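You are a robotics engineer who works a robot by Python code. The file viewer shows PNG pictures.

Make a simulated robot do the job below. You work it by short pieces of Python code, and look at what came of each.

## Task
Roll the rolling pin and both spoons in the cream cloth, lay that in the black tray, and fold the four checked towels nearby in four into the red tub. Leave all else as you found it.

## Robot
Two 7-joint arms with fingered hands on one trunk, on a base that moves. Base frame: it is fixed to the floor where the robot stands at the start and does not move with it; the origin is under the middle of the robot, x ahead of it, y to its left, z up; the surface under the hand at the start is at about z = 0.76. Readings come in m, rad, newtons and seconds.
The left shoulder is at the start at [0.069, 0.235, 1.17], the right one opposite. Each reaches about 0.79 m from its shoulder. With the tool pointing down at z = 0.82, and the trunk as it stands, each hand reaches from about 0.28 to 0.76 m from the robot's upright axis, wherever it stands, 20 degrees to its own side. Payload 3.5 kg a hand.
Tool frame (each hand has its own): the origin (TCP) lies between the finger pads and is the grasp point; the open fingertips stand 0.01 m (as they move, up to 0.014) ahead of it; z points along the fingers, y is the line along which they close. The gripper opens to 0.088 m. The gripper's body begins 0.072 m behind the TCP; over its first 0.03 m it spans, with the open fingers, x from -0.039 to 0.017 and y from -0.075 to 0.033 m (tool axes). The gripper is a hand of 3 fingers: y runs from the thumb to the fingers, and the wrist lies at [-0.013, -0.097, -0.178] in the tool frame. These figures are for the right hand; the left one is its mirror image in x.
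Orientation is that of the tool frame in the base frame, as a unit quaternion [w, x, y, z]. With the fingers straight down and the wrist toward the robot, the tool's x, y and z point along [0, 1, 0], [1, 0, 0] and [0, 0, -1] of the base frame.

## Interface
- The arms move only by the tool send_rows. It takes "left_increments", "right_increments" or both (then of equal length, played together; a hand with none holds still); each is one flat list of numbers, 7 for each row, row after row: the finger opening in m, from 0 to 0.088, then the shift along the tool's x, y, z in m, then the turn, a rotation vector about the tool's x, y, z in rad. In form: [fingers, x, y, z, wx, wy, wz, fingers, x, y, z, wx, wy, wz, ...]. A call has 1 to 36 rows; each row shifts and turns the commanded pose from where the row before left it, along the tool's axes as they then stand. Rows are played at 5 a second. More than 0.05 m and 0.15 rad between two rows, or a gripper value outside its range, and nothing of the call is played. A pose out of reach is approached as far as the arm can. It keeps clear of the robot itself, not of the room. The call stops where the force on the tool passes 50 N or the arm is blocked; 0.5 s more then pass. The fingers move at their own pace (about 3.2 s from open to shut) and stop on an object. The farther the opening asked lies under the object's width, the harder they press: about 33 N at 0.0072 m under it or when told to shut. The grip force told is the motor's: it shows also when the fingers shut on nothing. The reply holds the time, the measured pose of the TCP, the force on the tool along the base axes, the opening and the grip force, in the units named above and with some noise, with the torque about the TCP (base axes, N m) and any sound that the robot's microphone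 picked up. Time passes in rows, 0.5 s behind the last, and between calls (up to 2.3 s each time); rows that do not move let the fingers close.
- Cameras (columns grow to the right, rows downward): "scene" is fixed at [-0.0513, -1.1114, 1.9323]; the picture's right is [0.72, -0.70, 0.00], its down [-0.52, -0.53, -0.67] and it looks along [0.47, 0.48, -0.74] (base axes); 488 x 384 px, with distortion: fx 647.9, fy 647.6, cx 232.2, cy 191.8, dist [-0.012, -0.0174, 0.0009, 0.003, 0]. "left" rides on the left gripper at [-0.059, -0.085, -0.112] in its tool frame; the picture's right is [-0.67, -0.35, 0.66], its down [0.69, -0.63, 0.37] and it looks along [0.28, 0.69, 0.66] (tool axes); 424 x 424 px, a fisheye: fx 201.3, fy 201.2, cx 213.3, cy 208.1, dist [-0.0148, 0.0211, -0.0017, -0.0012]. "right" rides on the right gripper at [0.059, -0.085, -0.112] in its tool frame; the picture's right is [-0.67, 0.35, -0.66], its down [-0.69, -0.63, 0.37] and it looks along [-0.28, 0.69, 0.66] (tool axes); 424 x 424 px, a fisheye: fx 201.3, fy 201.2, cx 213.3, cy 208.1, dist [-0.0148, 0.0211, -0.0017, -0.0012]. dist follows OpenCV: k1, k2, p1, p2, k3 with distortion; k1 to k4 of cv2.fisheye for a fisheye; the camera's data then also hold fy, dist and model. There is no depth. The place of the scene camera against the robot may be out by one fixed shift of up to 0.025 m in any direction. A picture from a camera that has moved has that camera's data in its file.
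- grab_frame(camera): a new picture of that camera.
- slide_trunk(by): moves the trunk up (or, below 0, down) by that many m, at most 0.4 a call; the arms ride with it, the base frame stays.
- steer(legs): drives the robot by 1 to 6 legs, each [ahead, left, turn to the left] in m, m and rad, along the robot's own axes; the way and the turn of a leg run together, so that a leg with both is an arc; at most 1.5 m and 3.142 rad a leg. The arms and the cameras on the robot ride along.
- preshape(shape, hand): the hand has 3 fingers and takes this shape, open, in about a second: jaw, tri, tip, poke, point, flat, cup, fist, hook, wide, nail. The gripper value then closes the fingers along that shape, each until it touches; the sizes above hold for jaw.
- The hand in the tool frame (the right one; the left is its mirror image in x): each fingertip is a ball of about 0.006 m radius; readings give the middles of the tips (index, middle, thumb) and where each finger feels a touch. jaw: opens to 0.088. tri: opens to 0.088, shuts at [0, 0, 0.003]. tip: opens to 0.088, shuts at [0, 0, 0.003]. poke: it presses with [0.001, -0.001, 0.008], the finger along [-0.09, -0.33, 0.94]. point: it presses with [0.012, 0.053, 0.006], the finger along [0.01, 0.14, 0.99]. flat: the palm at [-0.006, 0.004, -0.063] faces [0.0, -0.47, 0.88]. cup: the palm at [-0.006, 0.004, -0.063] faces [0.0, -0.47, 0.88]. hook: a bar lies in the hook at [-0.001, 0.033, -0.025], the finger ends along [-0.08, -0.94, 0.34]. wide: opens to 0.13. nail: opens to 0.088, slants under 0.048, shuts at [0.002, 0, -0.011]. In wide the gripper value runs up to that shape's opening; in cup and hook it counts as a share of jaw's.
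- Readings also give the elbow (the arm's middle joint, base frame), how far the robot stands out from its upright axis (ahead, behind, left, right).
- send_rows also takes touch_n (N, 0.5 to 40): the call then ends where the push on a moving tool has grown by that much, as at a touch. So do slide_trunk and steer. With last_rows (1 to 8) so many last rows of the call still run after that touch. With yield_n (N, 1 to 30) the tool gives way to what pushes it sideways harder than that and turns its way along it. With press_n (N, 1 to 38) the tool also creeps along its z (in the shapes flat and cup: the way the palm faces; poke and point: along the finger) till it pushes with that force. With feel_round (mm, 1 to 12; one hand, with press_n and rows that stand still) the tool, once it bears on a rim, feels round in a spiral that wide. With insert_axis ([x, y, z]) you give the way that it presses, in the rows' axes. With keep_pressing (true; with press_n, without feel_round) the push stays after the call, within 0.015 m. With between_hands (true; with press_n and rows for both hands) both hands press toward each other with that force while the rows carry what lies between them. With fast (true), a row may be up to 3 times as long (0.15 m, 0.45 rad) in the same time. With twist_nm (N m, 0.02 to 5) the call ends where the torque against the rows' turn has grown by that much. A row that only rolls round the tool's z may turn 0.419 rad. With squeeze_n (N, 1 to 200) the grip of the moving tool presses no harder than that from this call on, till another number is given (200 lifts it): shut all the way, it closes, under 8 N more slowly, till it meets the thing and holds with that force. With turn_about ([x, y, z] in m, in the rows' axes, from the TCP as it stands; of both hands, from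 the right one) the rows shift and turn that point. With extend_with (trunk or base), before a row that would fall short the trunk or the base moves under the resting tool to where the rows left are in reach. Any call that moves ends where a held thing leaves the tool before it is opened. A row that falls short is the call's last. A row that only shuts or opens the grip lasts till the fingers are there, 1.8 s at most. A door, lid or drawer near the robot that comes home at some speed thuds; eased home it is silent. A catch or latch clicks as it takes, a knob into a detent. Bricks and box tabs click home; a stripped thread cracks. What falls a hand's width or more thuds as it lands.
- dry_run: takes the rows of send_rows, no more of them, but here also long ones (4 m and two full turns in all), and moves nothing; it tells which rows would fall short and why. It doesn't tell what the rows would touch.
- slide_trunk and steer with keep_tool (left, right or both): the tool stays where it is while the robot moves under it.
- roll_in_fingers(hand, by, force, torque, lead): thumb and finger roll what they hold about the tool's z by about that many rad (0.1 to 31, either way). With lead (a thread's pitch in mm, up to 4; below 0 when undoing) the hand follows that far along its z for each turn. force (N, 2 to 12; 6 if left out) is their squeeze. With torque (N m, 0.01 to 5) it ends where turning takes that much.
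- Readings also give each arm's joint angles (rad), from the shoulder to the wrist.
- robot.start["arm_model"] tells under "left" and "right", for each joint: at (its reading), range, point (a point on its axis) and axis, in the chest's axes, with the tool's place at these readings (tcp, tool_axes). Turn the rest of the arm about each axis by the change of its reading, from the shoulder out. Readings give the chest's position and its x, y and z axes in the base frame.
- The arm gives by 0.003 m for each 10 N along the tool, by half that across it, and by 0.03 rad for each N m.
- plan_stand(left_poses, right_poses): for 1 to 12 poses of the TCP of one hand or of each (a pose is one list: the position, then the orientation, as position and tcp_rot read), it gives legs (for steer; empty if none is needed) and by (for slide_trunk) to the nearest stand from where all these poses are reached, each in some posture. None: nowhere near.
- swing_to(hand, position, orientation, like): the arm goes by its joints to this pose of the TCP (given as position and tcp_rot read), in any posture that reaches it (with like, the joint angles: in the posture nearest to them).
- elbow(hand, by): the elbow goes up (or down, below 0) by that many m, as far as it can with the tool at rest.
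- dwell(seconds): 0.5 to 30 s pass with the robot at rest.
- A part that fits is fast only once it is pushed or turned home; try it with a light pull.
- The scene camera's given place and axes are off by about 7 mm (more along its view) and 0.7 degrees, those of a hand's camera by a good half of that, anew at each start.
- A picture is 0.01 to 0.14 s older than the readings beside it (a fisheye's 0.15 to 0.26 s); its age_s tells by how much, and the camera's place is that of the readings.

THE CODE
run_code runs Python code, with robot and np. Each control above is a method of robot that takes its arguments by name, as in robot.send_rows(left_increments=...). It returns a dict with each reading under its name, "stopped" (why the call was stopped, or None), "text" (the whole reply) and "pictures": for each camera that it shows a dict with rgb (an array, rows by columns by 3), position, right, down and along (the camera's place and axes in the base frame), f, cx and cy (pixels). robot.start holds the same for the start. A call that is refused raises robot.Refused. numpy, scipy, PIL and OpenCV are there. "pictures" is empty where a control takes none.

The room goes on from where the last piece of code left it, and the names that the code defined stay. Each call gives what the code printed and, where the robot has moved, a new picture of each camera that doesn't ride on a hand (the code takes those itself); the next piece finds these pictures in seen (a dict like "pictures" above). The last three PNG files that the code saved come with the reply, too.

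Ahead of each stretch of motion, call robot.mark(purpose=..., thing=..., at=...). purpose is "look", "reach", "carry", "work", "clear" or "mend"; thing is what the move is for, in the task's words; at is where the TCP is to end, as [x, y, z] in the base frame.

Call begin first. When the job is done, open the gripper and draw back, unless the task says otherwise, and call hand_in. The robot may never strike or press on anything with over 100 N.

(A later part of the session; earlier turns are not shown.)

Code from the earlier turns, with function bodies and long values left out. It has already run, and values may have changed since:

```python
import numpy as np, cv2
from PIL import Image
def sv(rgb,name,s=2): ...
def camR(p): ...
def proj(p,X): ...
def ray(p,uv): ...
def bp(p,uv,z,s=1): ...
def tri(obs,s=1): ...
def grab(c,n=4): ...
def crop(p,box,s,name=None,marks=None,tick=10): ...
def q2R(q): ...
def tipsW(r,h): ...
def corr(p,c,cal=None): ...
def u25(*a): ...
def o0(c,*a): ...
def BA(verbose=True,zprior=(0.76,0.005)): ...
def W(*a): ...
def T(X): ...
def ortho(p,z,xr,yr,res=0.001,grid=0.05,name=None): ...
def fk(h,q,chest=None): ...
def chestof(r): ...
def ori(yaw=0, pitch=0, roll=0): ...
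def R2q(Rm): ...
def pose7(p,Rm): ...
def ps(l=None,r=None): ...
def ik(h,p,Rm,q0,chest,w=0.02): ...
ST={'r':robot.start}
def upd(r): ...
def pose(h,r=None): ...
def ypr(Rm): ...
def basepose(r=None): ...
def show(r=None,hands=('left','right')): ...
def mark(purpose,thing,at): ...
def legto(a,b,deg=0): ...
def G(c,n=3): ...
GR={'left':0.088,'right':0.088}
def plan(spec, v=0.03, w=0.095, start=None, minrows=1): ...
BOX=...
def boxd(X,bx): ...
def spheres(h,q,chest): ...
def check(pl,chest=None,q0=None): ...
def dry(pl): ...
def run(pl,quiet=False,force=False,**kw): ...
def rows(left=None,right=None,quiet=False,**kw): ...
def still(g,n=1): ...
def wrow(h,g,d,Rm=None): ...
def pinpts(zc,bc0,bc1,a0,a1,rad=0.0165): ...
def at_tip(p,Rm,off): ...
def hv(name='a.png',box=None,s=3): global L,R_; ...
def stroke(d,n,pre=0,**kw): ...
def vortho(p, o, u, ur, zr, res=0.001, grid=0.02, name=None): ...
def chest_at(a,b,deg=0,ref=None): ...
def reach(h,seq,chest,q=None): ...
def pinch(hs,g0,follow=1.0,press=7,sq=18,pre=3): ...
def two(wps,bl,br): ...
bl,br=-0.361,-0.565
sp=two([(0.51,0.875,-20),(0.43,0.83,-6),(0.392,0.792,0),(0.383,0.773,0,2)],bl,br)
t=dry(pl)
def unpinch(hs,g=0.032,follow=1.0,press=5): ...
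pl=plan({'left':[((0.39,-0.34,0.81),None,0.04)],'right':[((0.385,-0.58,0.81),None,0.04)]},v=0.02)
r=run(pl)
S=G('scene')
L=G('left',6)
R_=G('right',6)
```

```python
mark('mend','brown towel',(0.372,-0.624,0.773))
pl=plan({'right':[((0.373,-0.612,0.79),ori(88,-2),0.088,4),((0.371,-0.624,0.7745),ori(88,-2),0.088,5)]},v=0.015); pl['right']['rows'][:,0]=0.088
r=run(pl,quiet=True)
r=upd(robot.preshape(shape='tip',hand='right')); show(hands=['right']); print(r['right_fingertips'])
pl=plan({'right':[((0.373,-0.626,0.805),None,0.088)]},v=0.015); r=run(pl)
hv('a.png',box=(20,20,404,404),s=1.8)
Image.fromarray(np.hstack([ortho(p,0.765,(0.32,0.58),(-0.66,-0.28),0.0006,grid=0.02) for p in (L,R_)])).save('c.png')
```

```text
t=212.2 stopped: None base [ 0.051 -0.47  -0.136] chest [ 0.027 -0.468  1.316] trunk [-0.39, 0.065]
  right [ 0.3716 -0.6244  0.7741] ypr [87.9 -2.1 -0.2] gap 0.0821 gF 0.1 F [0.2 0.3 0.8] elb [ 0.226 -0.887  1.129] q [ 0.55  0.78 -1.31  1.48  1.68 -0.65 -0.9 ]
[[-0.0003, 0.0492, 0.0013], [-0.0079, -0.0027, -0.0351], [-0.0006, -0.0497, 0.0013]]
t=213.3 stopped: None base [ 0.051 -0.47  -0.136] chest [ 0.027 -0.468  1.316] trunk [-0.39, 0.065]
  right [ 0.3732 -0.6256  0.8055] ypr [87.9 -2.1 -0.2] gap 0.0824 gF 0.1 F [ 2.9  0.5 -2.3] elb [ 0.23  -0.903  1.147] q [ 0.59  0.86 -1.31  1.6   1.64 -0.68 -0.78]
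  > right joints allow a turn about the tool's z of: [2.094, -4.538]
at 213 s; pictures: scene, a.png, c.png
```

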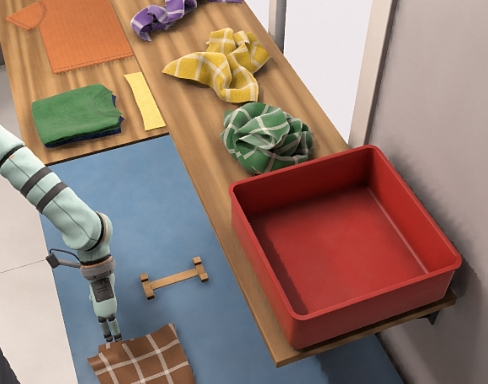

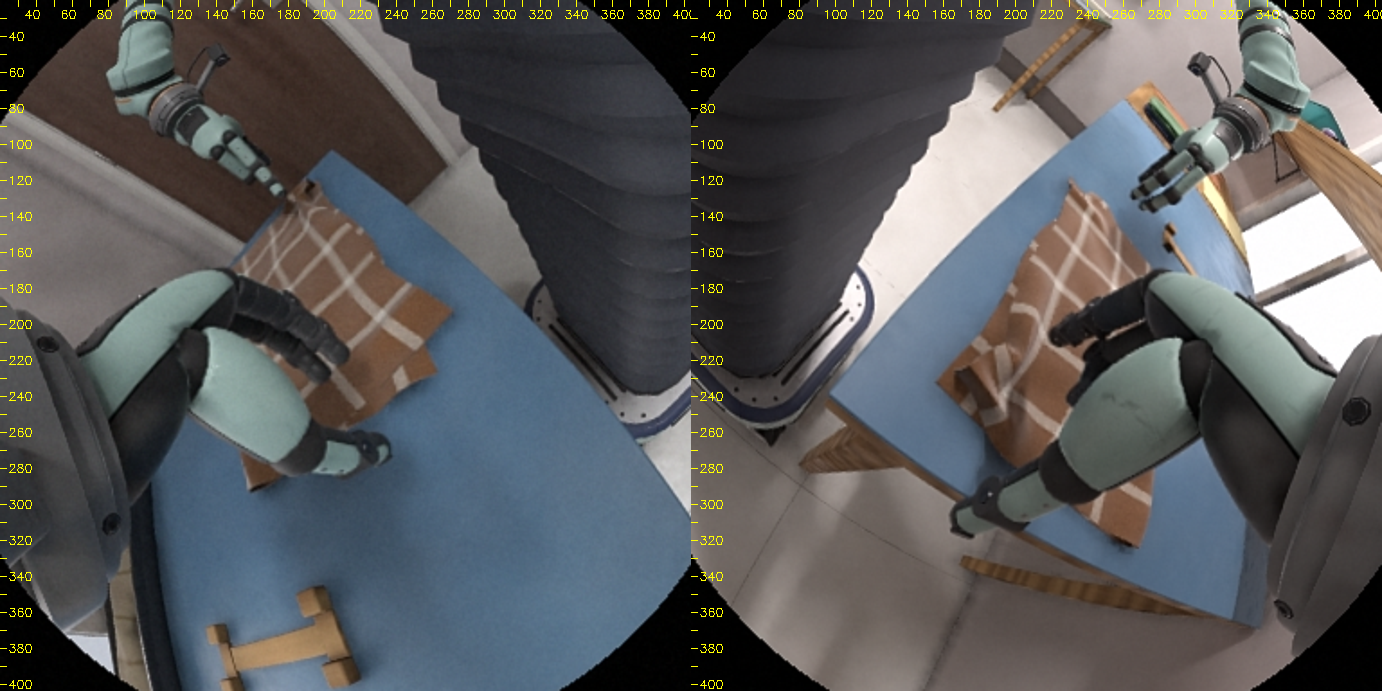

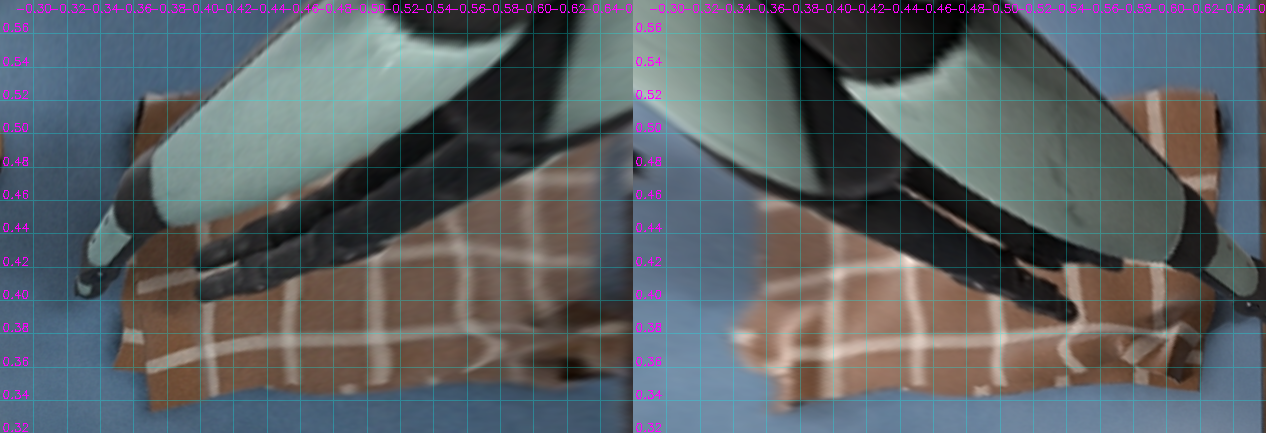

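```python
S=G('scene',3)
ortho(S,0.765,(0.28,0.62),(-0.70,-0.25),0.0006,0.05,'o1.png')
hv('hv.png',None,1.5) if False else None
import inspect
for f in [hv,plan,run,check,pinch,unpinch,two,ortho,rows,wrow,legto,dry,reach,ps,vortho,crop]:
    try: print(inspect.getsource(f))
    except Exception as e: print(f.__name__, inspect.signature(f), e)
```

```text
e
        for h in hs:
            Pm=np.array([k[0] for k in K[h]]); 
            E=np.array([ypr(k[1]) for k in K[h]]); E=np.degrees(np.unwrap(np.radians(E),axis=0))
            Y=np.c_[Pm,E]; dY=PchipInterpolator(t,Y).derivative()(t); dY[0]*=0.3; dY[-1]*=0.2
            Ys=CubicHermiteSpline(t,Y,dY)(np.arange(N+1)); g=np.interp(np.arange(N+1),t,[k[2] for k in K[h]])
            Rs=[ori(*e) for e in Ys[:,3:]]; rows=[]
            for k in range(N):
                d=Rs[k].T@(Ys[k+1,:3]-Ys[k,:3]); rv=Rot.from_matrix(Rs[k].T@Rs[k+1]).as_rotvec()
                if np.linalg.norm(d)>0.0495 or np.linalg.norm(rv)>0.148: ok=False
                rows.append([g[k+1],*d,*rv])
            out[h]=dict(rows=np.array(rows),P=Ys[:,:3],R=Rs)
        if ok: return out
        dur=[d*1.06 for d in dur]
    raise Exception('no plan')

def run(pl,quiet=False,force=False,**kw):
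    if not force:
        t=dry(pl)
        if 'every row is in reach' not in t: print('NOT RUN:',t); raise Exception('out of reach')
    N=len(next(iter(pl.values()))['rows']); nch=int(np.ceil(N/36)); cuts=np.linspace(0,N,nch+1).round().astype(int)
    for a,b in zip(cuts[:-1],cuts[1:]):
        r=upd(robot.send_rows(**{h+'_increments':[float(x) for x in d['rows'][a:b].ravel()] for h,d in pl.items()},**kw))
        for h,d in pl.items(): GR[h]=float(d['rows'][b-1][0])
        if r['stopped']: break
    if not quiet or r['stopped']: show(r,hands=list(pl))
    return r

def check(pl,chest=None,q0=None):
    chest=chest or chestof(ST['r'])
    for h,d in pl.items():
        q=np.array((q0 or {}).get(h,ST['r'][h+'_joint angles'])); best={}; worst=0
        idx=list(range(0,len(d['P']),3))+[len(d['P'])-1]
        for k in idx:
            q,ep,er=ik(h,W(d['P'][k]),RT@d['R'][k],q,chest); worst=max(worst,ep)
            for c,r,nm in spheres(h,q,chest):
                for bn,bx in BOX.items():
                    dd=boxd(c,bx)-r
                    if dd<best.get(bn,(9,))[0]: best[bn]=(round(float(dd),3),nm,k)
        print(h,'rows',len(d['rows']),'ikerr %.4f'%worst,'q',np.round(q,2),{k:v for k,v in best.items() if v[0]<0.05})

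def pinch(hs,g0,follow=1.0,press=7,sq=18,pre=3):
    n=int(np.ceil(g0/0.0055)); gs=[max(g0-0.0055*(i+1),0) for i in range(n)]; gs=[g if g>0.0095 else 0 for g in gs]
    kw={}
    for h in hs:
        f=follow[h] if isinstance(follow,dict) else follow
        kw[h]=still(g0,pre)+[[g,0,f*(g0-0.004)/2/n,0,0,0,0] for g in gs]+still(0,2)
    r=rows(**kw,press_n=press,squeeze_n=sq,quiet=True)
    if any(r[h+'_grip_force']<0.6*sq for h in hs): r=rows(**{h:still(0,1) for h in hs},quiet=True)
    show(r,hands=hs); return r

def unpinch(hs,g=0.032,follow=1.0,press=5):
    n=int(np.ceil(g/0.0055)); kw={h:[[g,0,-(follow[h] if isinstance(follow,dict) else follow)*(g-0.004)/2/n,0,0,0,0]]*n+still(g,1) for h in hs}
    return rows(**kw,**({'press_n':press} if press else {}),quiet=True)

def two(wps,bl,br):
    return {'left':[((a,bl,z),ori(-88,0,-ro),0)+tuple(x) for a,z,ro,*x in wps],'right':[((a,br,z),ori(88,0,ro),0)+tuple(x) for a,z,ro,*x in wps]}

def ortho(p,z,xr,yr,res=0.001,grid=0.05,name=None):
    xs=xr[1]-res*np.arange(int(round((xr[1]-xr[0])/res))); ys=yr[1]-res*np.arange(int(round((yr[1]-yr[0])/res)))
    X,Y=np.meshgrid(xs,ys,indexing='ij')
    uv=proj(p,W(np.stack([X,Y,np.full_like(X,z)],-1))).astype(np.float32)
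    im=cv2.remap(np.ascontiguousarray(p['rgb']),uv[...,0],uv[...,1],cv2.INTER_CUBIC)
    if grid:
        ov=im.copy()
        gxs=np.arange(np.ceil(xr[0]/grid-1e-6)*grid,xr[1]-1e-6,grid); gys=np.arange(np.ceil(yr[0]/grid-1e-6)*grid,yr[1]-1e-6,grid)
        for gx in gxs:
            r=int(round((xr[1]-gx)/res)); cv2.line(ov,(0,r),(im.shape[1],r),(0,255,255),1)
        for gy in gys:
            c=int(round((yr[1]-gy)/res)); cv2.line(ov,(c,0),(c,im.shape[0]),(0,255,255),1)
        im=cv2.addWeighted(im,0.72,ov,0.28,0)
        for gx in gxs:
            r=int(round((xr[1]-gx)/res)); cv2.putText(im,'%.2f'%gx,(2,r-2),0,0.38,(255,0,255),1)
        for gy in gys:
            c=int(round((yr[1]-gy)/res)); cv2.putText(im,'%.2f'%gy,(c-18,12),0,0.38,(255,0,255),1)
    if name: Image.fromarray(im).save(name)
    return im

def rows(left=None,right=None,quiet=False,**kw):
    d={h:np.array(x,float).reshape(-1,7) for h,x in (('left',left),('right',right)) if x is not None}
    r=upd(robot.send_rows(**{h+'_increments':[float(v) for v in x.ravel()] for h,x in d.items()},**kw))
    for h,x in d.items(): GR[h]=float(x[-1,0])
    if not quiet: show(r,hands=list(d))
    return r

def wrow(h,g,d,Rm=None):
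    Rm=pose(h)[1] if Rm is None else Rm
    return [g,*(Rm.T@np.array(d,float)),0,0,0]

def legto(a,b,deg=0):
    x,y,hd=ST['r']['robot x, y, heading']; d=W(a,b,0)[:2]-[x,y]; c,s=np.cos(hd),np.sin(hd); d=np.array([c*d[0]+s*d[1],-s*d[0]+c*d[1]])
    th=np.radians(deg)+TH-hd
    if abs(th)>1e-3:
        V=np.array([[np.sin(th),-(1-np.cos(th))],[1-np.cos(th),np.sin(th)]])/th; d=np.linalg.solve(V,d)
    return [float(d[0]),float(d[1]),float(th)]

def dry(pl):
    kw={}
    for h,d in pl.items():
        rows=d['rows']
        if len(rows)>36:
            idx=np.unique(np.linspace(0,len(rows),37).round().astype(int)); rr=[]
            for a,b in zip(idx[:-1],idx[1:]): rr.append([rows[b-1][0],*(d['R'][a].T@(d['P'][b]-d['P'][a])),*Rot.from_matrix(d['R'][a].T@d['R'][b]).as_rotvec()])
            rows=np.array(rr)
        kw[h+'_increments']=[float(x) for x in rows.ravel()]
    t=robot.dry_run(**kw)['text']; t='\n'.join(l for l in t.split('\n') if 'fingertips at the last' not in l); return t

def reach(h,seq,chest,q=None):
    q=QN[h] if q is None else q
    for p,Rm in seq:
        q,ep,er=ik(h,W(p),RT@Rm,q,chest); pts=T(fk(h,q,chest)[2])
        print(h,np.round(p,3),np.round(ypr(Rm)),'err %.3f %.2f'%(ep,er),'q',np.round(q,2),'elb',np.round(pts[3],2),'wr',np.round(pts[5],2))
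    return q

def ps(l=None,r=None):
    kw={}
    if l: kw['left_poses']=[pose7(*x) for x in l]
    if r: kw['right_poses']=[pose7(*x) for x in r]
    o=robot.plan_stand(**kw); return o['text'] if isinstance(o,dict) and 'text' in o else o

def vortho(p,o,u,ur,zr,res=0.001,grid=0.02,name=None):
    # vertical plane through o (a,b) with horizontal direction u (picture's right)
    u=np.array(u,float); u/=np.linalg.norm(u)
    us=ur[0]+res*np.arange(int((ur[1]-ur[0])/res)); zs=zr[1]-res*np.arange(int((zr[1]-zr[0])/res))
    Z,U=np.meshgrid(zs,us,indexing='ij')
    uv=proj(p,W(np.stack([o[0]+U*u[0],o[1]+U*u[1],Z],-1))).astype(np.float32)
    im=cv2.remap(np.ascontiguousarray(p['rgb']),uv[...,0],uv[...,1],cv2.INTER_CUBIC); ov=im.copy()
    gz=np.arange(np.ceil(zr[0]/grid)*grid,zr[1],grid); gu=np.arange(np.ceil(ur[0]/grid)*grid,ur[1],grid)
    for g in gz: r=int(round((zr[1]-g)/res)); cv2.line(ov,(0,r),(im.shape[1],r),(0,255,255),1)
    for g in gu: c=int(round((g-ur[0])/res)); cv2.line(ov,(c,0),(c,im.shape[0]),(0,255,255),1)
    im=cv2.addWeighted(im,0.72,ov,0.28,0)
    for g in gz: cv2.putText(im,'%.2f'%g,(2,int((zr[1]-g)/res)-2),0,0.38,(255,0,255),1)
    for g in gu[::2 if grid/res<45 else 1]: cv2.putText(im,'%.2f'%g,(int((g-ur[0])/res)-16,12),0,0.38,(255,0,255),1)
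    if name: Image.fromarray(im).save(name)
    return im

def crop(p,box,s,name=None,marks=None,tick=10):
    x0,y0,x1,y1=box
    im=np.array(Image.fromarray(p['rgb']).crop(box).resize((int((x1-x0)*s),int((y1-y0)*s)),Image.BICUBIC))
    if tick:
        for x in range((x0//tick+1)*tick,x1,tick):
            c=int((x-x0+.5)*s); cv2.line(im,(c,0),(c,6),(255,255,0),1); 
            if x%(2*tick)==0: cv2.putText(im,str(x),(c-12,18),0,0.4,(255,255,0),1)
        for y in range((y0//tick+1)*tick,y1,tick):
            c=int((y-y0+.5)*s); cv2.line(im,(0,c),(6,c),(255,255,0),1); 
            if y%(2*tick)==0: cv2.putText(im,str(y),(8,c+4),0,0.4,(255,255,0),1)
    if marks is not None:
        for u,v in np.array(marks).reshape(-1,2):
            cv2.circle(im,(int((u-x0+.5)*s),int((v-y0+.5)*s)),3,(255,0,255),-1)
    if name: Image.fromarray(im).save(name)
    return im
at 213 s; pictures: o1.png
```

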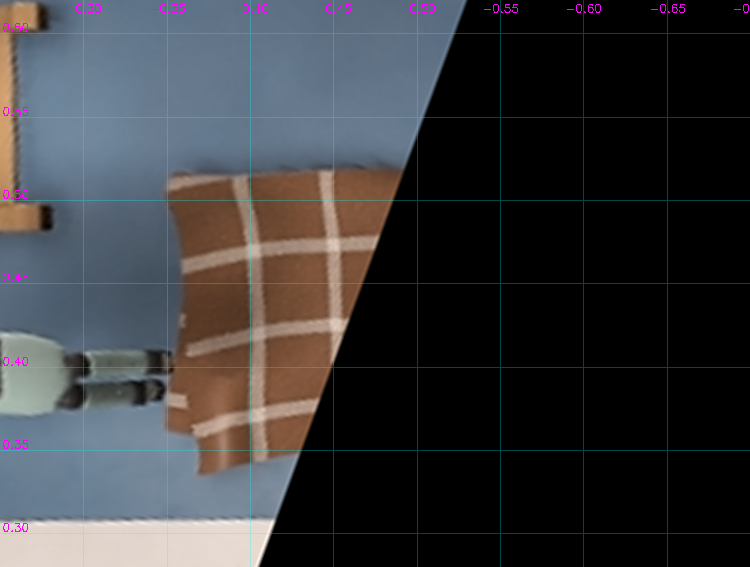

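```python
L=G('left',3); R_=G('right',3)
a=ortho(L,0.765,(0.28,0.62),(-0.70,-0.25),0.0008,0.05); b=ortho(R_,0.765,(0.28,0.62),(-0.70,-0.25),0.0008,0.05)
Image.fromarray(np.hstack([a,b])).save('o1.png')
Image.fromarray(np.hstack([L['rgb'],R_['rgb']])).resize((1272,636)).save('hv.png')
Image.fromarray(S['rgb']).resize((976,768)).save('s.png')
print(BOX)
```

```text
{'shelf': ((0.592, -0.66, 1.078), (0.9, 1.0, 1.1)), 'table': ((0.307, -0.655, 0.7), (0.885, 1.2, 0.759)), 'wall': ((0.89, -2, 0), (1.0, 2, 2)), 'tubN': ((0.612, -0.66, 1.1), (0.626, -0.4, 1.197)), 'tubF': ((0.86, -0.66, 1.1), (0.875, -0.4, 1.197)), 'tubL': ((0.612, -0.414, 1.1), (0.875, -0.4, 1.197)), 'tubR': ((0.612, -0.66, 1.1), (0.875, -0.646, 1.197)), 'shirts': ((0.335, 0.245, 0.76), (0.58, 0.46, 0.81)), 'strut1': ((0.68, -0.42, 1.04), (0.9, -0.395, 1.08)), 'strut2': ((0.77, -0.42, 0.98), (0.9, -0.395, 1.04)), 'tray': ((0.72, -0.495, 0.76), (0.855, -0.115, 0.8))}
at 213 s; pictures: o1.png, hv.png, s.png
```

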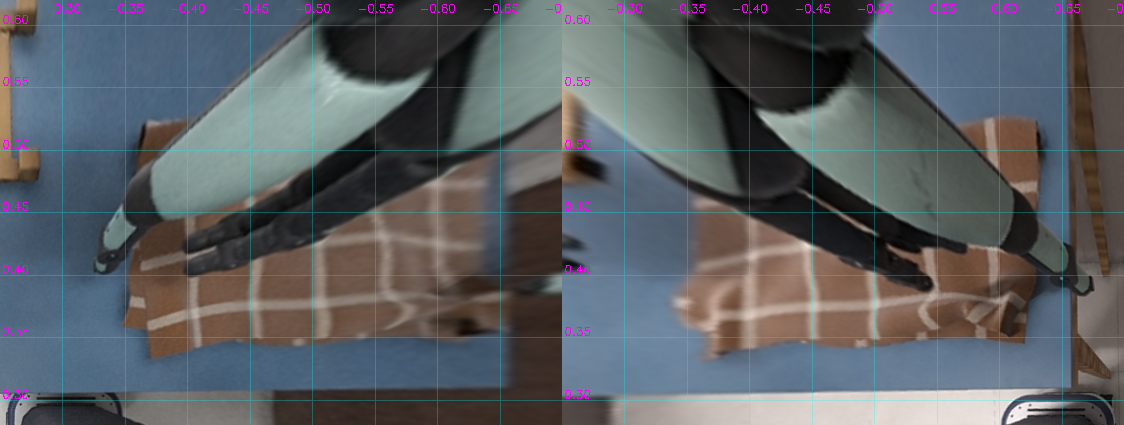

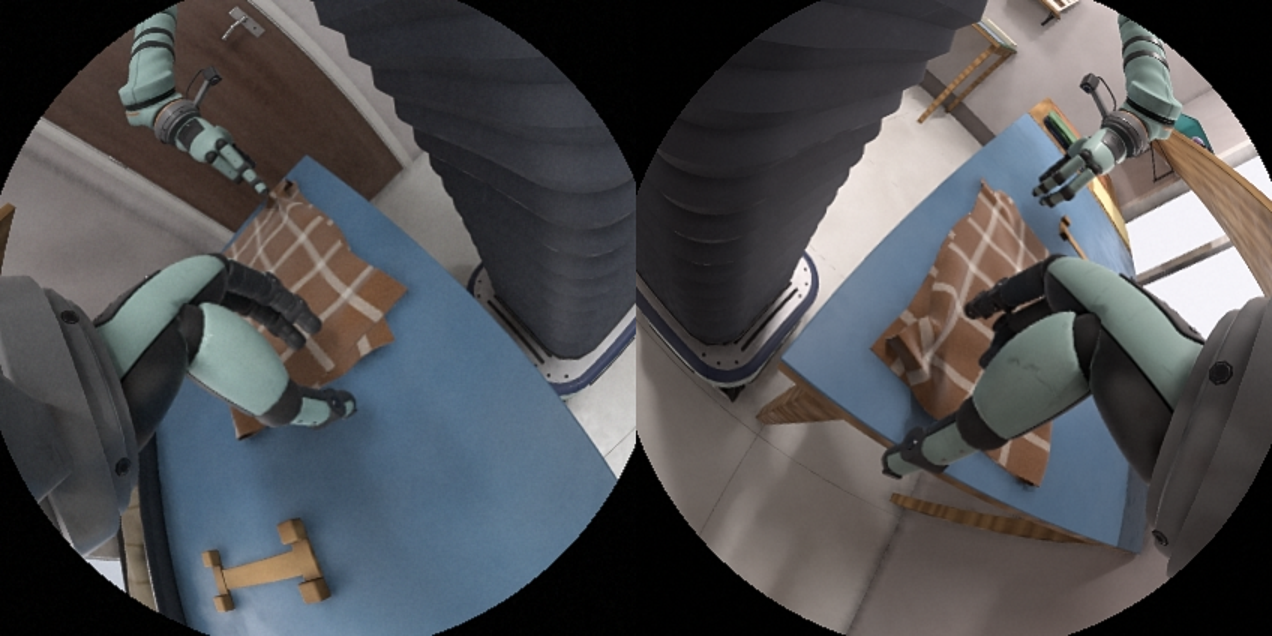

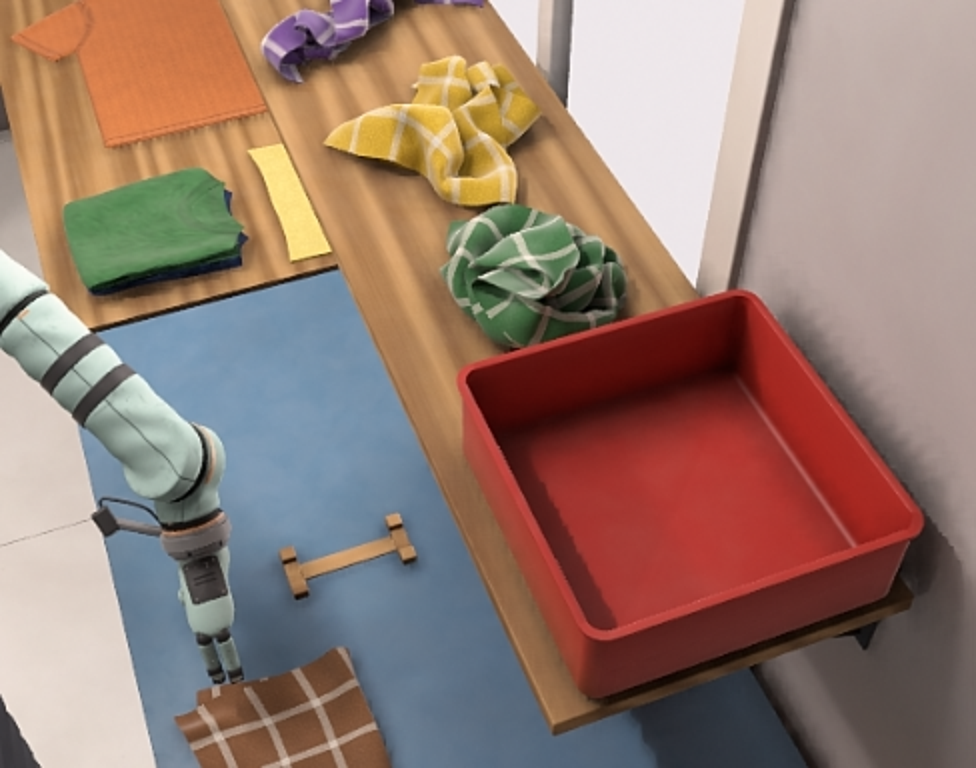

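```python
a=crop(R_,(140,180,240,300),7); b=crop(L,(150,100,250,220),7)
Image.fromarray(np.hstack([a,b])).save('o1.png')
show()
```

```text
t=213.3 stopped: None base [ 0.051 -0.47  -0.136] chest [ 0.027 -0.468  1.316] trunk [-0.39, 0.065]
  left [ 0.3896 -0.3392  0.8083] ypr [-88.2   0.2  -0.3] gap 0.0394 gF 0.1 F [ 0.  -0.3 -1.2] elb [ 0.242 -0.053  1.137] q [ 0.61  0.78 -1.28  1.53  1.7  -0.7  -0.81]
  right [ 0.3732 -0.6256  0.8055] ypr [87.9 -2.1 -0.2] gap 0.0824 gF 0.1 F [ 2.9  0.5 -2.3] elb [ 0.23  -0.903  1.147] q [ 0.59  0.86 -1.31  1.6   1.64 -0.68 -0.78]
  > right joints allow a turn about the tool's z of: [2.094, -4.538]
at 213 s; pictures: o1.png
```

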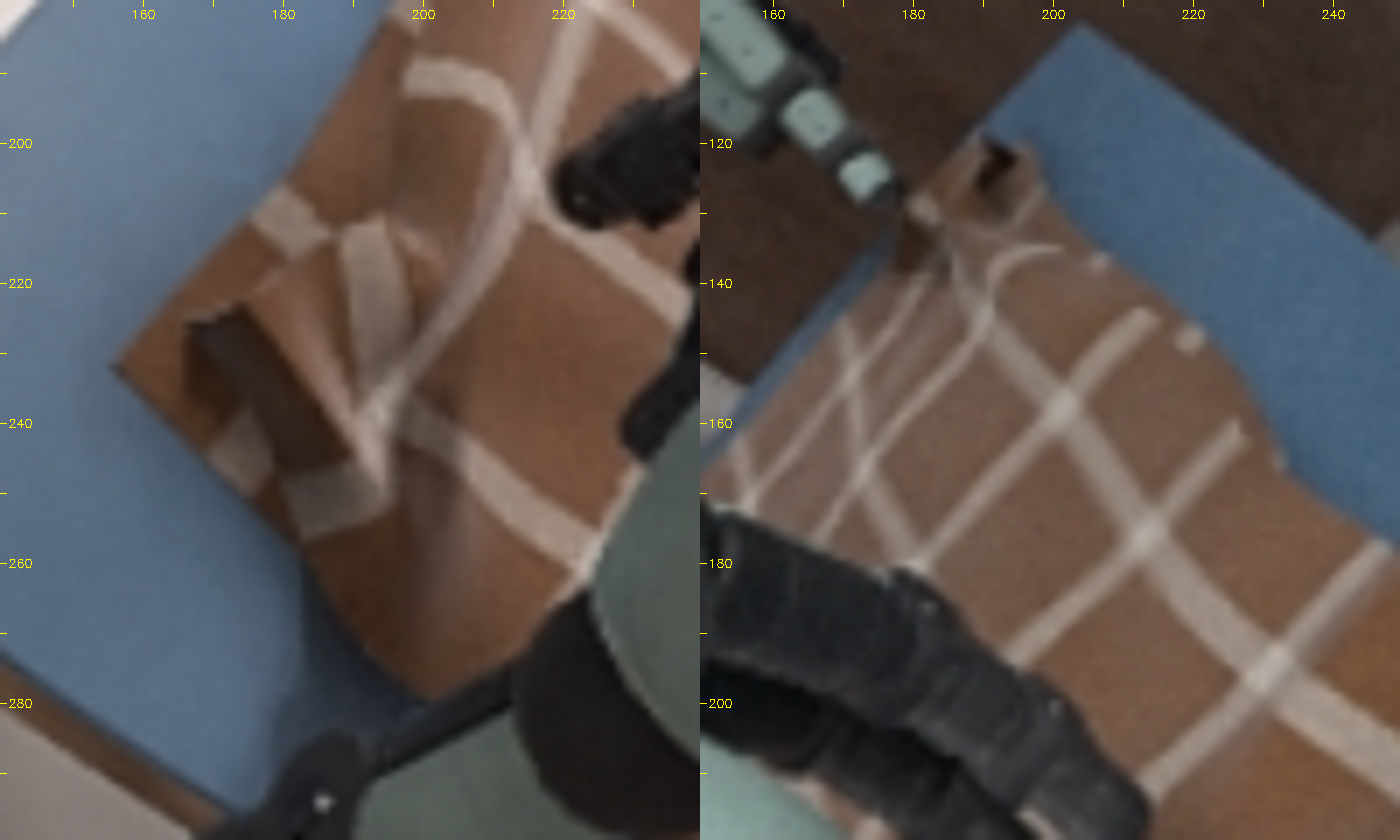

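```python
r=ST['r']; qL=np.array(r['left_joint angles']); qR=np.array(r['right_joint angles'])
for base in [(0.051,-0.47,0),(0.06,-0.53,0),(0.06,-0.53,20),(0.07,-0.58,25)]:
    ch=chest_at(*base); print('BASE',base)
    reach('left',[((0.39,-0.34,0.83),ori(-40)),((0.385,-0.36,0.83),ori(10)),((0.385,-0.36,0.82),ori(50)),((0.385,-0.377,0.77),ori(75))],ch,qL)
    reach('right',[((0.45,-0.5,0.83),ori(100)),((0.49,-0.377,0.77),ori(110))],ch,qR)
```

```text
BASE (0.051, -0.47, 0)
left [ 0.39 -0.34  0.83] [-40.  -0.   0.] err 0.000 0.00 q [ 0.03  0.5  -0.63  1.82  0.7  -1.04  0.25] elb [ 0.1  -0.1   1.04] wr [ 0.32 -0.27  1.01]
left [ 0.385 -0.36   0.83 ] [10. -0.  0.] err 0.000 0.00 q [-0.21 -0.03 -0.48  1.81 -0.13 -1.3   1.01] elb [ 0.02 -0.25  1.02] wr [ 0.29 -0.36  1.01]
left [ 0.385 -0.36   0.82 ] [50. -0.  0.] err 0.000 0.00 q [-0.18 -0.35 -0.35  1.59 -0.55 -1.53  1.7 ] elb [ 0.04 -0.34  1.04] wr [ 0.31 -0.43  1.  ]
left [ 0.385 -0.377  0.77 ] [75. -0.  0.] err 0.000 0.00 q [ 0.07 -0.35 -0.32  1.16 -0.38 -1.82  2.43] elb [ 0.11 -0.34  1.04] wr [ 0.35 -0.47  0.95]
right [ 0.45 -0.5   0.83] [100.  -0.   0.] err 0.000 0.00 q [ 0.81  0.45 -1.25  1.17  1.9  -0.96 -0.95] elb [ 0.3  -0.78  1.13] wr [ 0.48 -0.59  1.01]
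right [ 0.49  -0.377  0.77 ] [110.  -0.   0.] err 0.029 0.11 q [ 0.96 -0.18 -1.27  0.2   2.2  -0.97 -1.55] elb [ 0.29 -0.59  1.14] wr [ 0.49 -0.48  0.97]
BASE (0.06, -0.53, 0)
left [ 0.39 -0.34  0.83] [-40.  -0.   0.] err 0.000 0.00 q [-0.02  0.66 -0.59  1.86  0.83 -0.93  0.16] elb [ 0.09 -0.11  1.07] wr [ 0.32 -0.27  1.01]
left [ 0.385 -0.36   0.83 ] [10. -0.  0.] err 0.000 0.00 q [-0.27  0.05 -0.36  1.91 -0.01 -1.24  0.87] elb [ 0.01 -0.28  1.02] wr [ 0.29 -0.36  1.01]
left [ 0.385 -0.36   0.82 ] [50. -0.  0.] err 0.000 0.00 q [-0.25 -0.3  -0.25  1.72 -0.49 -1.44  1.52] elb [ 0.03 -0.38  1.03] wr [ 0.31 -0.43  1.  ]
left [ 0.385 -0.377  0.77 ] [75. -0.  0.] err 0.000 0.00 q [-0.06 -0.35 -0.18  1.35 -0.53 -1.66  2.17] elb [ 0.08 -0.39  1.03] wr [ 0.35 -0.47  0.95]
right [ 0.45 -0.5   0.83] [100.  -0.   0.] err 0.000 0.00 q [ 0.85  0.31 -1.29  1.1   1.83 -0.92 -0.86] elb [ 0.32 -0.8   1.13] wr [ 0.48 -0.59  1.01]
right [ 0.49  -0.377  0.77 ] [110.  -0.   0.] err 0.042 0.15 q [ 0.97 -0.27 -1.33  0.2   2.17 -0.85 -1.49] elb [ 0.29 -0.62  1.15] wr [ 0.48 -0.49  0.97]
BASE (0.06, -0.53, 20)
left [ 0.39 -0.34  0.83] [-40.  -0.   0.] err 0.000 0.00 q [ 0.43  0.54 -0.96  1.59  0.99 -0.89  0.06] elb [ 0.08 -0.13  1.08] wr [ 0.32 -0.27  1.01]
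left [ 0.385 -0.36   0.83 ] [10. -0.  0.] err 0.000 0.00 q [ 0.04  0.1  -0.66  1.68  0.11 -1.28  0.93] elb [ 0.01 -0.27  1.02] wr [ 0.29 -0.36  1.01]
left [ 0.385 -0.36   0.82 ] [50. -0.  0.] err 0.000 0.00 q [-0.01 -0.22 -0.54  1.48 -0.35 -1.51  1.59] elb [ 0.03 -0.37  1.03] wr [ 0.31 -0.43  1.  ]
left [ 0.385 -0.377  0.77 ] [75. -0.  0.] err 0.000 0.00 q [ 0.17 -0.35 -0.46  1.02 -0.41 -1.66  2.24] elb [ 0.09 -0.39  1.04] wr [ 0.35 -0.47  0.95]
right [ 0.45 -0.5   0.83] [100.  -0.   0.] err 0.000 0.00 q [ 0.69  0.74 -1.28  1.5   1.6  -0.67 -0.58] elb [ 0.39 -0.83  1.15] wr [ 0.48 -0.59  1.01]
right [ 0.49  -0.377  0.77 ] [110.  -0.   0.] err 0.003 0.01 q [ 0.89 -0.03 -0.96  0.22  2.01 -0.98 -1.43] elb [ 0.35 -0.6   1.13] wr [ 0.53 -0.47  0.95]
BASE (0.07, -0.58, 25)
left [ 0.39 -0.34  0.83] [-40.  -0.   0.] err 0.000 0.00 q [ 0.55  0.62 -1.08  1.52  1.18 -0.78 -0.1 ] elb [ 0.08 -0.16  1.1 ] wr [ 0.32 -0.27  1.01]
left [ 0.385 -0.36   0.83 ] [10. -0.  0.] err 0.000 0.00 q [ 0.1   0.2  -0.66  1.68  0.25 -1.23  0.85] elb [ 0.01 -0.3   1.02] wr [ 0.29 -0.36  1.01]
left [ 0.385 -0.36   0.82 ] [50. -0.  0.] err 0.000 0.00 q [ 0.03 -0.14 -0.54  1.51 -0.24 -1.48  1.5 ] elb [ 0.03 -0.39  1.02] wr [ 0.31 -0.43  1.  ]
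left [ 0.385 -0.377  0.77 ] [75. -0.  0.] err 0.000 0.00 q [ 0.14 -0.32 -0.42  1.09 -0.45 -1.56  2.06] elb [ 0.08 -0.43  1.04] wr [ 0.35 -0.47  0.95]
right [ 0.45 -0.5   0.83] [100.  -0.   0.] err 0.000 0.00 q [ 0.66  0.7  -1.24  1.52  1.42 -0.68 -0.37] elb [ 0.42 -0.84  1.13] wr [ 0.48 -0.59  1.01]
right [ 0.49  -0.377  0.77 ] [110.  -0.   0.] err 0.005 0.02 q [ 0.89 -0.05 -0.89  0.21  1.91 -0.91 -1.38] elb [ 0.37 -0.62  1.13] wr [ 0.53 -0.47  0.95]
at 213 s; pictures: none, as the robot has not moved
```

```python
def chz(a,b,deg,z):
    cp,cR=chest_at(a,b,deg); cp=cp.copy(); cp[2]=z; return cp,cR
for base in [(0.05,-0.47,0,1.2),(0.05,-0.55,15,1.2),(0.04,-0.60,25,1.2),(0.04,-0.60,25,1.25)]:
    ch=chz(*base); print('BASE',base)
    reach('left',[((0.39,-0.34,0.83),ori(-40)),((0.385,-0.36,0.83),ori(10)),((0.385,-0.36,0.82),ori(50)),((0.385,-0.377,0.77),ori(70))],ch,qL)
    reach('right',[((0.45,-0.5,0.83),ori(100)),((0.49,-0.377,0.77),ori(110))],ch,qR)
print(ps(l=[((0.385,-0.377,0.77),ori(70))],r=[((0.49,-0.377,0.77),ori(110))]))
ortho(L,0.2,(-0.3,0.6),(-0.9,-0.0),0.002,0.1,'o1.png');ortho(R_,0.2,(-0.3,0.6),(-0.9,-0.0),0.002,0.1,'o2.png');
```

```text
BASE (0.05, -0.47, 0, 1.2)
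left [ 0.39 -0.34  0.83] [-40.  -0.   0.] err 0.000 0.00 q [ 0.2   0.7  -0.67  2.18  0.91 -1.37  0.65] elb [ 0.14 -0.05  0.97] wr [ 0.32 -0.27  1.01]
left [ 0.385 -0.36   0.83 ] [10. -0.  0.] err 0.000 0.00 q [-0.03  0.12 -0.61  2.16  0.25 -1.93  1.32] elb [ 0.07 -0.21  0.9 ] wr [ 0.29 -0.36  1.01]
left [ 0.385 -0.36   0.82 ] [50. -0.  0.] err 0.000 0.00 q [-0.08 -0.24 -0.54  1.94 -0.15 -2.14  1.83] elb [ 0.06 -0.31  0.91] wr [ 0.31 -0.43  1.  ]
left [ 0.385 -0.377  0.77 ] [70. -0.  0.] err 0.000 0.00 q [-0.02 -0.35 -0.46  1.63 -0.22 -2.19  2.27] elb [ 0.08 -0.34  0.92] wr [ 0.34 -0.46  0.95]
right [ 0.45 -0.5   0.83] [100.  -0.   0.] err 0.000 0.00 q [ 1.    0.66 -1.29  1.55  1.94 -1.01 -0.62] elb [ 0.33 -0.82  1.08] wr [ 0.48 -0.59  1.01]
right [ 0.49  -0.377  0.77 ] [110.  -0.   0.] err 0.000 0.00 q [ 1.07  0.02 -1.19  0.62  2.09 -1.21 -1.09] elb [ 0.33 -0.64  1.06] wr [ 0.53 -0.46  0.95]
BASE (0.05, -0.55, 15, 1.2)
left [ 0.39 -0.34  0.83] [-40.  -0.   0.] err 0.000 0.00 q [ 0.53  0.83 -0.91  1.97  1.14 -1.09  0.4 ] elb [ 0.1  -0.08  1.03] wr [ 0.32 -0.27  1.01]
left [ 0.385 -0.36   0.83 ] [10. -0.  0.] err 0.000 0.00 q [ 0.21  0.35 -0.69  2.08  0.54 -1.82  1.31] elb [ 0.06 -0.21  0.92] wr [ 0.29 -0.36  1.01]
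left [ 0.385 -0.36   0.82 ] [50. -0.  0.] err 0.000 0.00 q [ 0.11 -0.05 -0.59  1.9   0.14 -2.14  1.79] elb [ 0.06 -0.33  0.9 ] wr [ 0.31 -0.43  1.  ]
left [ 0.385 -0.377  0.77 ] [70. -0.  0.] err 0.000 0.00 q [ 0.11 -0.21 -0.55  1.61 -0.05 -2.14  2.14] elb [ 0.07 -0.37  0.91] wr [ 0.34 -0.46  0.95]
right [ 0.45 -0.5   0.83] [100.  -0.   0.] err 0.000 0.00 q [ 0.94  0.77 -1.29  1.69  1.69 -0.86 -0.31] elb [ 0.4  -0.86  1.09] wr [ 0.48 -0.59  1.01]
right [ 0.49  -0.377  0.77 ] [110.  -0.   0.] err 0.000 0.00 q [ 1.01  0.17 -1.15  0.8   1.95 -1.07 -0.87] elb [ 0.38 -0.69  1.05] wr [ 0.53 -0.46  0.95]
BASE (0.04, -0.6, 25, 1.2)
left [ 0.39 -0.34  0.83] [-40.  -0.   0.] err 0.000 0.00 q [ 0.8   0.79 -1.12  1.73  1.38 -0.91  0.11] elb [ 0.08 -0.13  1.06] wr [ 0.32 -0.27  1.01]
left [ 0.385 -0.36   0.83 ] [10. -0.  0.] err 0.000 0.00 q [ 0.47  0.47 -0.84  1.92  0.7  -1.62  1.29] elb [ 0.05 -0.21  0.96] wr [ 0.29 -0.36  1.01]
left [ 0.385 -0.36   0.82 ] [50. -0.  0.] err 0.000 0.00 q [ 0.32  0.07 -0.67  1.77  0.36 -2.09  1.82] elb [ 0.05 -0.33  0.92] wr [ 0.31 -0.43  1.  ]
left [ 0.385 -0.377  0.77 ] [70. -0.  0.] err 0.000 0.00 q [ 0.31 -0.1  -0.65  1.49  0.17 -2.11  2.15] elb [ 0.07 -0.38  0.92] wr [ 0.34 -0.46  0.95]
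right [ 0.45 -0.5   0.83] [100.  -0.   0.] err 0.000 0.00 q [ 0.89  0.84 -1.24  1.73  1.57 -0.83 -0.15] elb [ 0.43 -0.87  1.09] wr [ 0.48 -0.59  1.01]
right [ 0.49  -0.377  0.77 ] [110.  -0.   0.] err 0.000 0.00 q [ 0.98  0.24 -1.07  0.8   1.88 -1.03 -0.8 ] elb [ 0.4  -0.7   1.04] wr [ 0.53 -0.46  0.95]
BASE (0.04, -0.6, 25, 1.25)
left [ 0.39 -0.34  0.83] [-40.  -0.   0.] err 0.000 0.00 q [ 0.73  0.72 -1.12  1.6   1.34 -0.84 -0.01] elb [ 0.08 -0.15  1.09] wr [ 0.32 -0.27  1.01]
left [ 0.385 -0.36   0.83 ] [10. -0.  0.] err 0.000 0.00 q [ 0.34  0.37 -0.77  1.79  0.52 -1.45  1.1 ] elb [ 0.03 -0.25  0.98] wr [ 0.29 -0.36  1.01]
left [ 0.385 -0.36   0.82 ] [50. -0.  0.] err 0.000 0.00 q [ 0.23  0.   -0.62  1.64  0.12 -1.83  1.67] elb [ 0.04 -0.35  0.96] wr [ 0.31 -0.43  1.  ]
left [ 0.385 -0.377  0.77 ] [70. -0.  0.] err 0.000 0.00 q [ 0.26 -0.16 -0.58  1.32 -0.06 -1.84  2.05] elb [ 0.06 -0.4   0.97] wr [ 0.34 -0.46  0.95]
right [ 0.45 -0.5   0.83] [100.  -0.   0.] err 0.000 0.00 q [ 0.82  0.76 -1.25  1.59  1.54 -0.76 -0.27] elb [ 0.42 -0.86  1.11] wr [ 0.48 -0.59  1.01]
right [ 0.49  -0.377  0.77 ] [110.  -0.   0.] err 0.000 0.00 q [ 0.98  0.04 -0.94  0.38  1.92 -1.02 -1.13] elb [ 0.37 -0.65  1.09] wr [ 0.53 -0.46  0.95]
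legs: []
by: -0.3
at 213 s; pictures: scene, o1.png, o2.png
```

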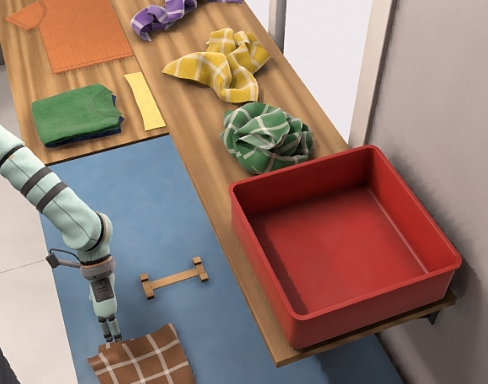

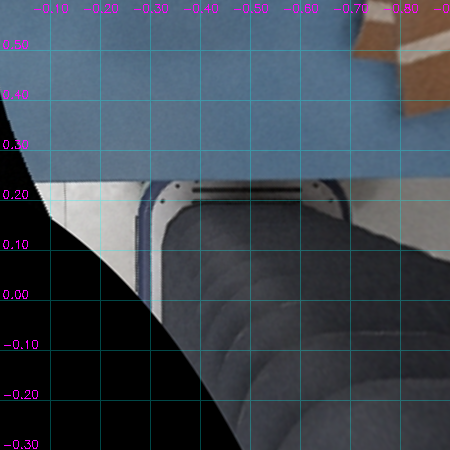

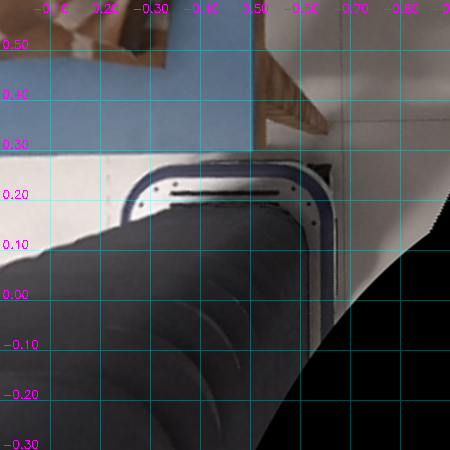

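```python
def ax(yaw): return np.array([np.cos(np.radians(yaw)),np.sin(np.radians(yaw)),0])
yl,yr=55,103
fl=np.array([0.392,-0.353,0]); fr=np.array([0.492,-0.352,0])   # finger spots
tl=fl-ax(yl)*0.022; tr=fr-ax(yr)*0.022
print(tl,tr)
GR['right']=0.088
pl=plan({'left':[((0.385,-0.33,0.87),ori(-20),0.036),((tl[0],tl[1],0.90),ori(yl),0.032)],
         'right':[((0.44,-0.54,0.87),ori(95),0.05),((tr[0],tr[1],0.90),ori(yr),0.032)]},v=0.03,w=0.13)
print(dry(pl)); check(pl)
```

```text
[ 0.3794 -0.371   0.    ] [ 0.4969 -0.3734  0.    ]
every row is in reach
left rows 22 ikerr 0.0000 q [-0.16 -0.35 -0.49  1.81 -0.38 -1.94  1.83] {}
right rows 22 ikerr 0.0000 q [ 1.08  0.08 -1.22  0.76  2.04 -1.11 -0.92] {'shelf': (0.009, 'wrist', 22), 'tubN': (0.032, 'wrist', 22), 'tubL': (0.046, 'wrist', 22)}
at 213 s; pictures: scene
```

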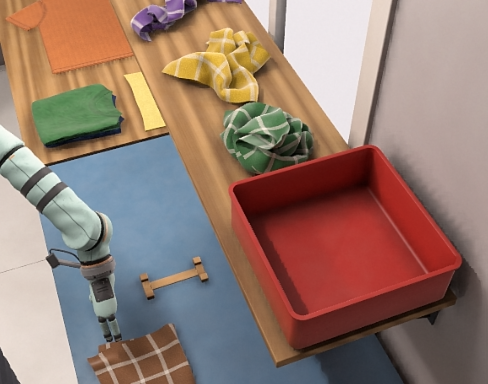

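```python
mark('reach','brown checked towel',(0.44,-0.372,0.77))
upd(robot.preshape(shape='jaw',hand='right')); GR['right']=0.088
pl=plan({'left':[((0.385,-0.33,0.87),ori(-20),0.034),((tl[0],tl[1],0.905),ori(yl),0.032)],
         'right':[((0.43,-0.54,0.87),ori(95),0.04),((0.472,-0.385,0.905),ori(yr),0.032)]},v=0.03,w=0.13)
pl['right']['rows'][:,0]=0.032
check(pl); r=run(pl)
if not r['stopped']:
    r=upd(robot.slide_trunk(by=-0.1)); show(r)
hv('a.png',(60,60,360,360),2.2)
```

```text
left rows 22 ikerr 0.0000 q [-0.16 -0.35 -0.49  1.82 -0.37 -1.96  1.83] {}
right rows 22 ikerr 0.0000 q [ 1.05  0.21 -1.28  1.03  1.95 -1.04 -0.77] {'shelf': (0.034, 'wrist', 22)}
t=219.6 stopped: None base [ 0.051 -0.47  -0.136] chest [ 0.027 -0.468  1.316] trunk [-0.39, 0.065]
  left [ 0.3785 -0.3715  0.9055] ypr [55.1  0.1 -0.1] gap 0.0324 gF 0.0 F [-0.3  2.2  0.5] elb [ 0.103 -0.257  1.018] q [ 0.06 -0.03 -0.71  1.85  0.27 -2.46  2.41]
  right [ 0.4716 -0.3852  0.9055] ypr [103.    0.2   0.3] gap 0.0316 gF 0.1 F [ 1.2 -0.8  0.1] elb [ 0.342 -0.697  1.171] q [ 1.04  0.21 -1.27  1.04  1.94 -1.05 -0.75]
  > left joints allow a turn about the tool's z of: [2.443, -0.175]
  > right joints allow a turn about the tool's z of: [1.222, -0.524]
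t=221.3 stopped: None base [ 0.052 -0.47  -0.136] chest [ 0.046 -0.468  1.214] trunk [-0.29, 0.165]
  left [ 0.3788 -0.3717  0.8062] ypr [55.1  0.1  0.1] gap 0.0324 gF 0.0 F [ 0.2  2.8 -0.7] elb [ 0.104 -0.258  0.912] q [ 0.07 -0.04 -0.72  1.91  0.25 -2.49  2.42]
  right [ 0.4716 -0.3853  0.8063] ypr [103.1   0.2   0.3] gap 0.0316 gF 0.0 F [ 2.4 -0.4 -1.8] elb [ 0.335 -0.705  1.029] q [ 0.94  0.2  -1.02  1.18  1.7  -1.25 -0.61]
at 221 s; pictures: scene, a.png
```

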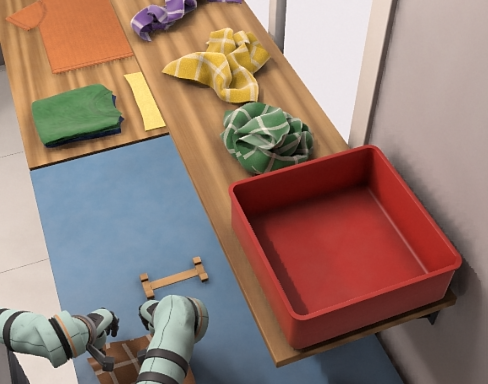

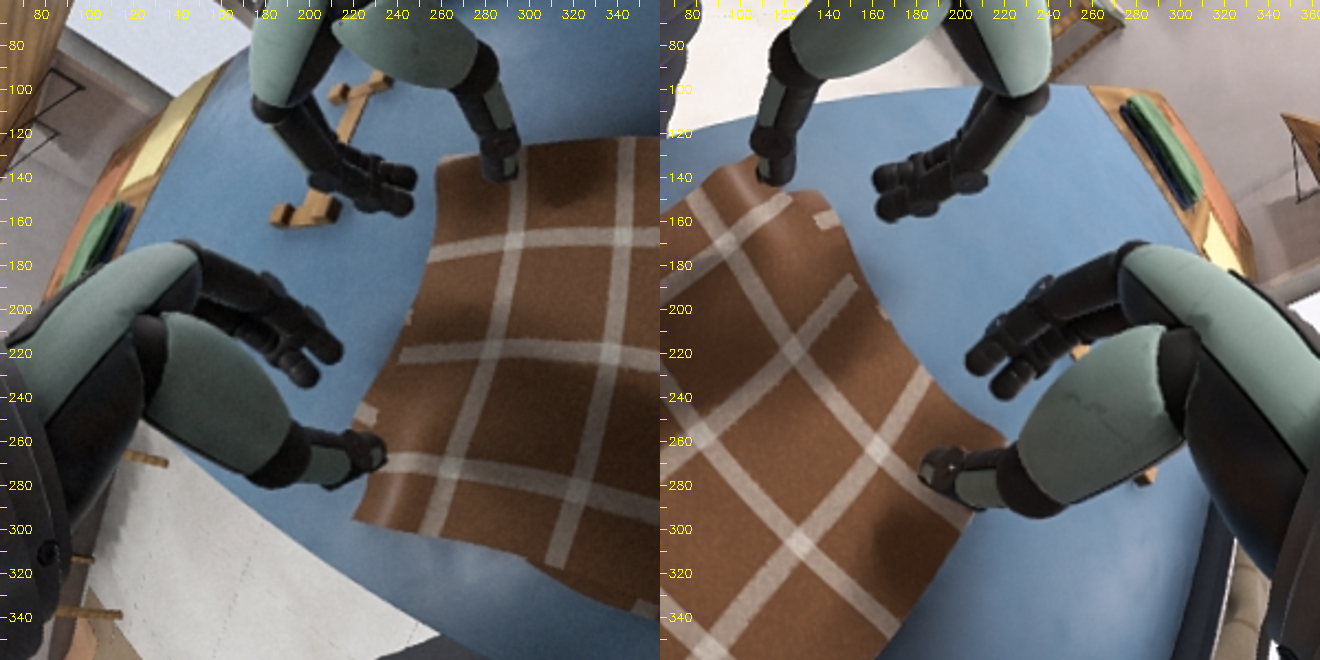

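```python
L=G('left',3); R_=G('right',3)
a=ortho(L,0.762,(0.31,0.55),(-0.46,-0.31),0.0003,0.02); b=ortho(R_,0.762,(0.31,0.55),(-0.46,-0.31),0.0003,0.02)
Image.fromarray(np.hstack([a,b])).save('o1.png')
```

```text
at 221 s; pictures: o1.png
```

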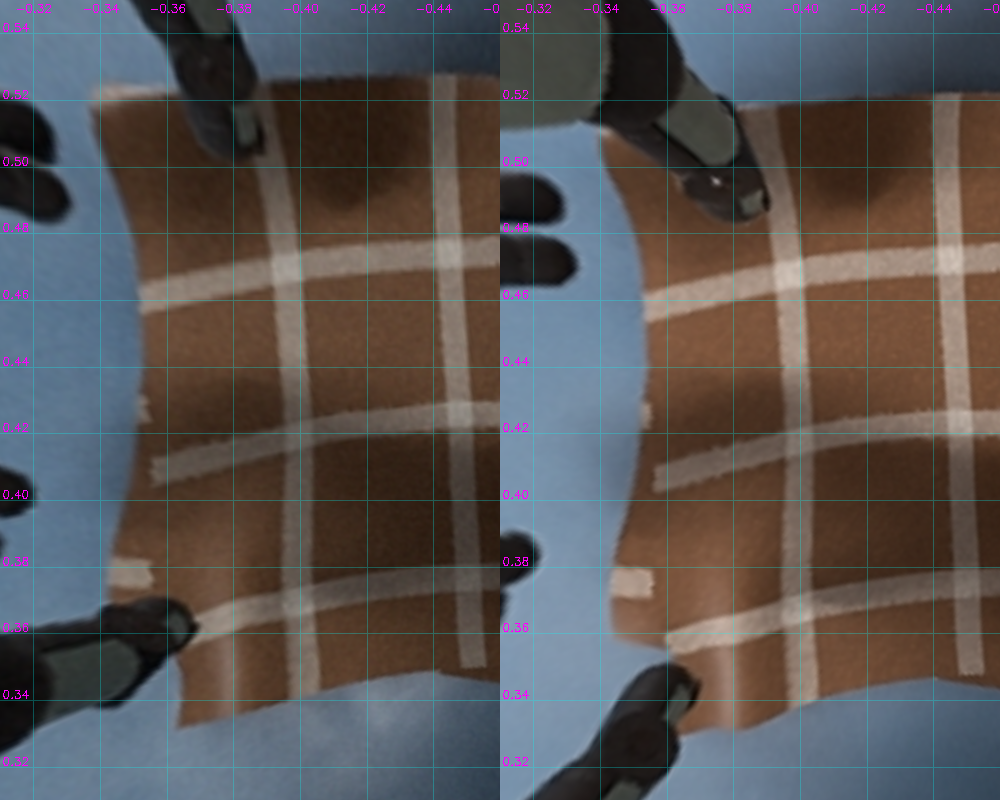

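```python
fl=np.array([0.388,-0.351,0]); fr=np.array([0.491,-0.347,0])
tl=fl-ax(yl)*0.022; tr=fr-ax(yr)*0.022
pl=plan({'left':[((tl[0],tl[1],0.790),ori(yl),0.032),((tl[0],tl[1],0.7715),ori(yl),0.032,3)],
         'right':[((tr[0],tr[1],0.790),ori(yr),0.032),((tr[0],tr[1],0.7715),ori(yr),0.032,3)]},v=0.015)
r=run(pl)
r=rows(left=still(0.032,4),right=still(0.032,4),press_n=9)
hv('a.png',(150,100,330,300),3.6)
```

```text
t=223.0 stopped: None base [ 0.051 -0.47  -0.136] chest [ 0.045 -0.468  1.214] trunk [-0.29, 0.165]
  left [ 0.3754 -0.3691  0.7723] ypr [55.1  0.1 -0.1] gap 0.0321 gF 0.0 F [0.  0.9 5.9] elb [ 0.104 -0.243  0.911] q [ 0.07  0.02 -0.75  1.83  0.23 -2.37  2.44]
  right [ 0.4961 -0.3679  0.7716] ypr [103.1  -0.1  -0.1] gap 0.0324 gF 0.1 F [2.  0.9 4.7] elb [ 0.332 -0.652  1.034] q [ 0.98  0.04 -0.97  0.8   1.73 -1.2  -0.85]
  > left joints allow a turn about the tool's z of: [4.014, -0.175]
  > right joints allow a turn about the tool's z of: [1.222, -0.175]
t=224.1 stopped: None base [ 0.051 -0.47  -0.136] chest [ 0.044 -0.468  1.214] trunk [-0.29, 0.165]
  left [ 0.3757 -0.3692  0.772 ] ypr [55.1 -0.2 -0.1] gap 0.0321 gF 0.0 F [0.6 0.4 9.2] elb [ 0.105 -0.242  0.911] q [ 0.08  0.02 -0.74  1.83  0.23 -2.36  2.44]
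  right [ 0.4956 -0.3673  0.7714] ypr [103.1  -0.3  -0.1] gap 0.0324 gF 0.0 F [ 1.   1.1 11.7] elb [ 0.332 -0.65   1.035] q [ 0.98  0.03 -0.97  0.79  1.72 -1.2  -0.86]
  > left_mean force: [0.8, 0.01, 8.14]
  > right_mean force: [1.59, 0.33, 8.77]
  > left joints allow a turn about the tool's z of: [4.014, -0.175]
  > right joints allow a turn about the tool's z of: [1.222, -0.175]
at 224 s; pictures: scene, a.png
```

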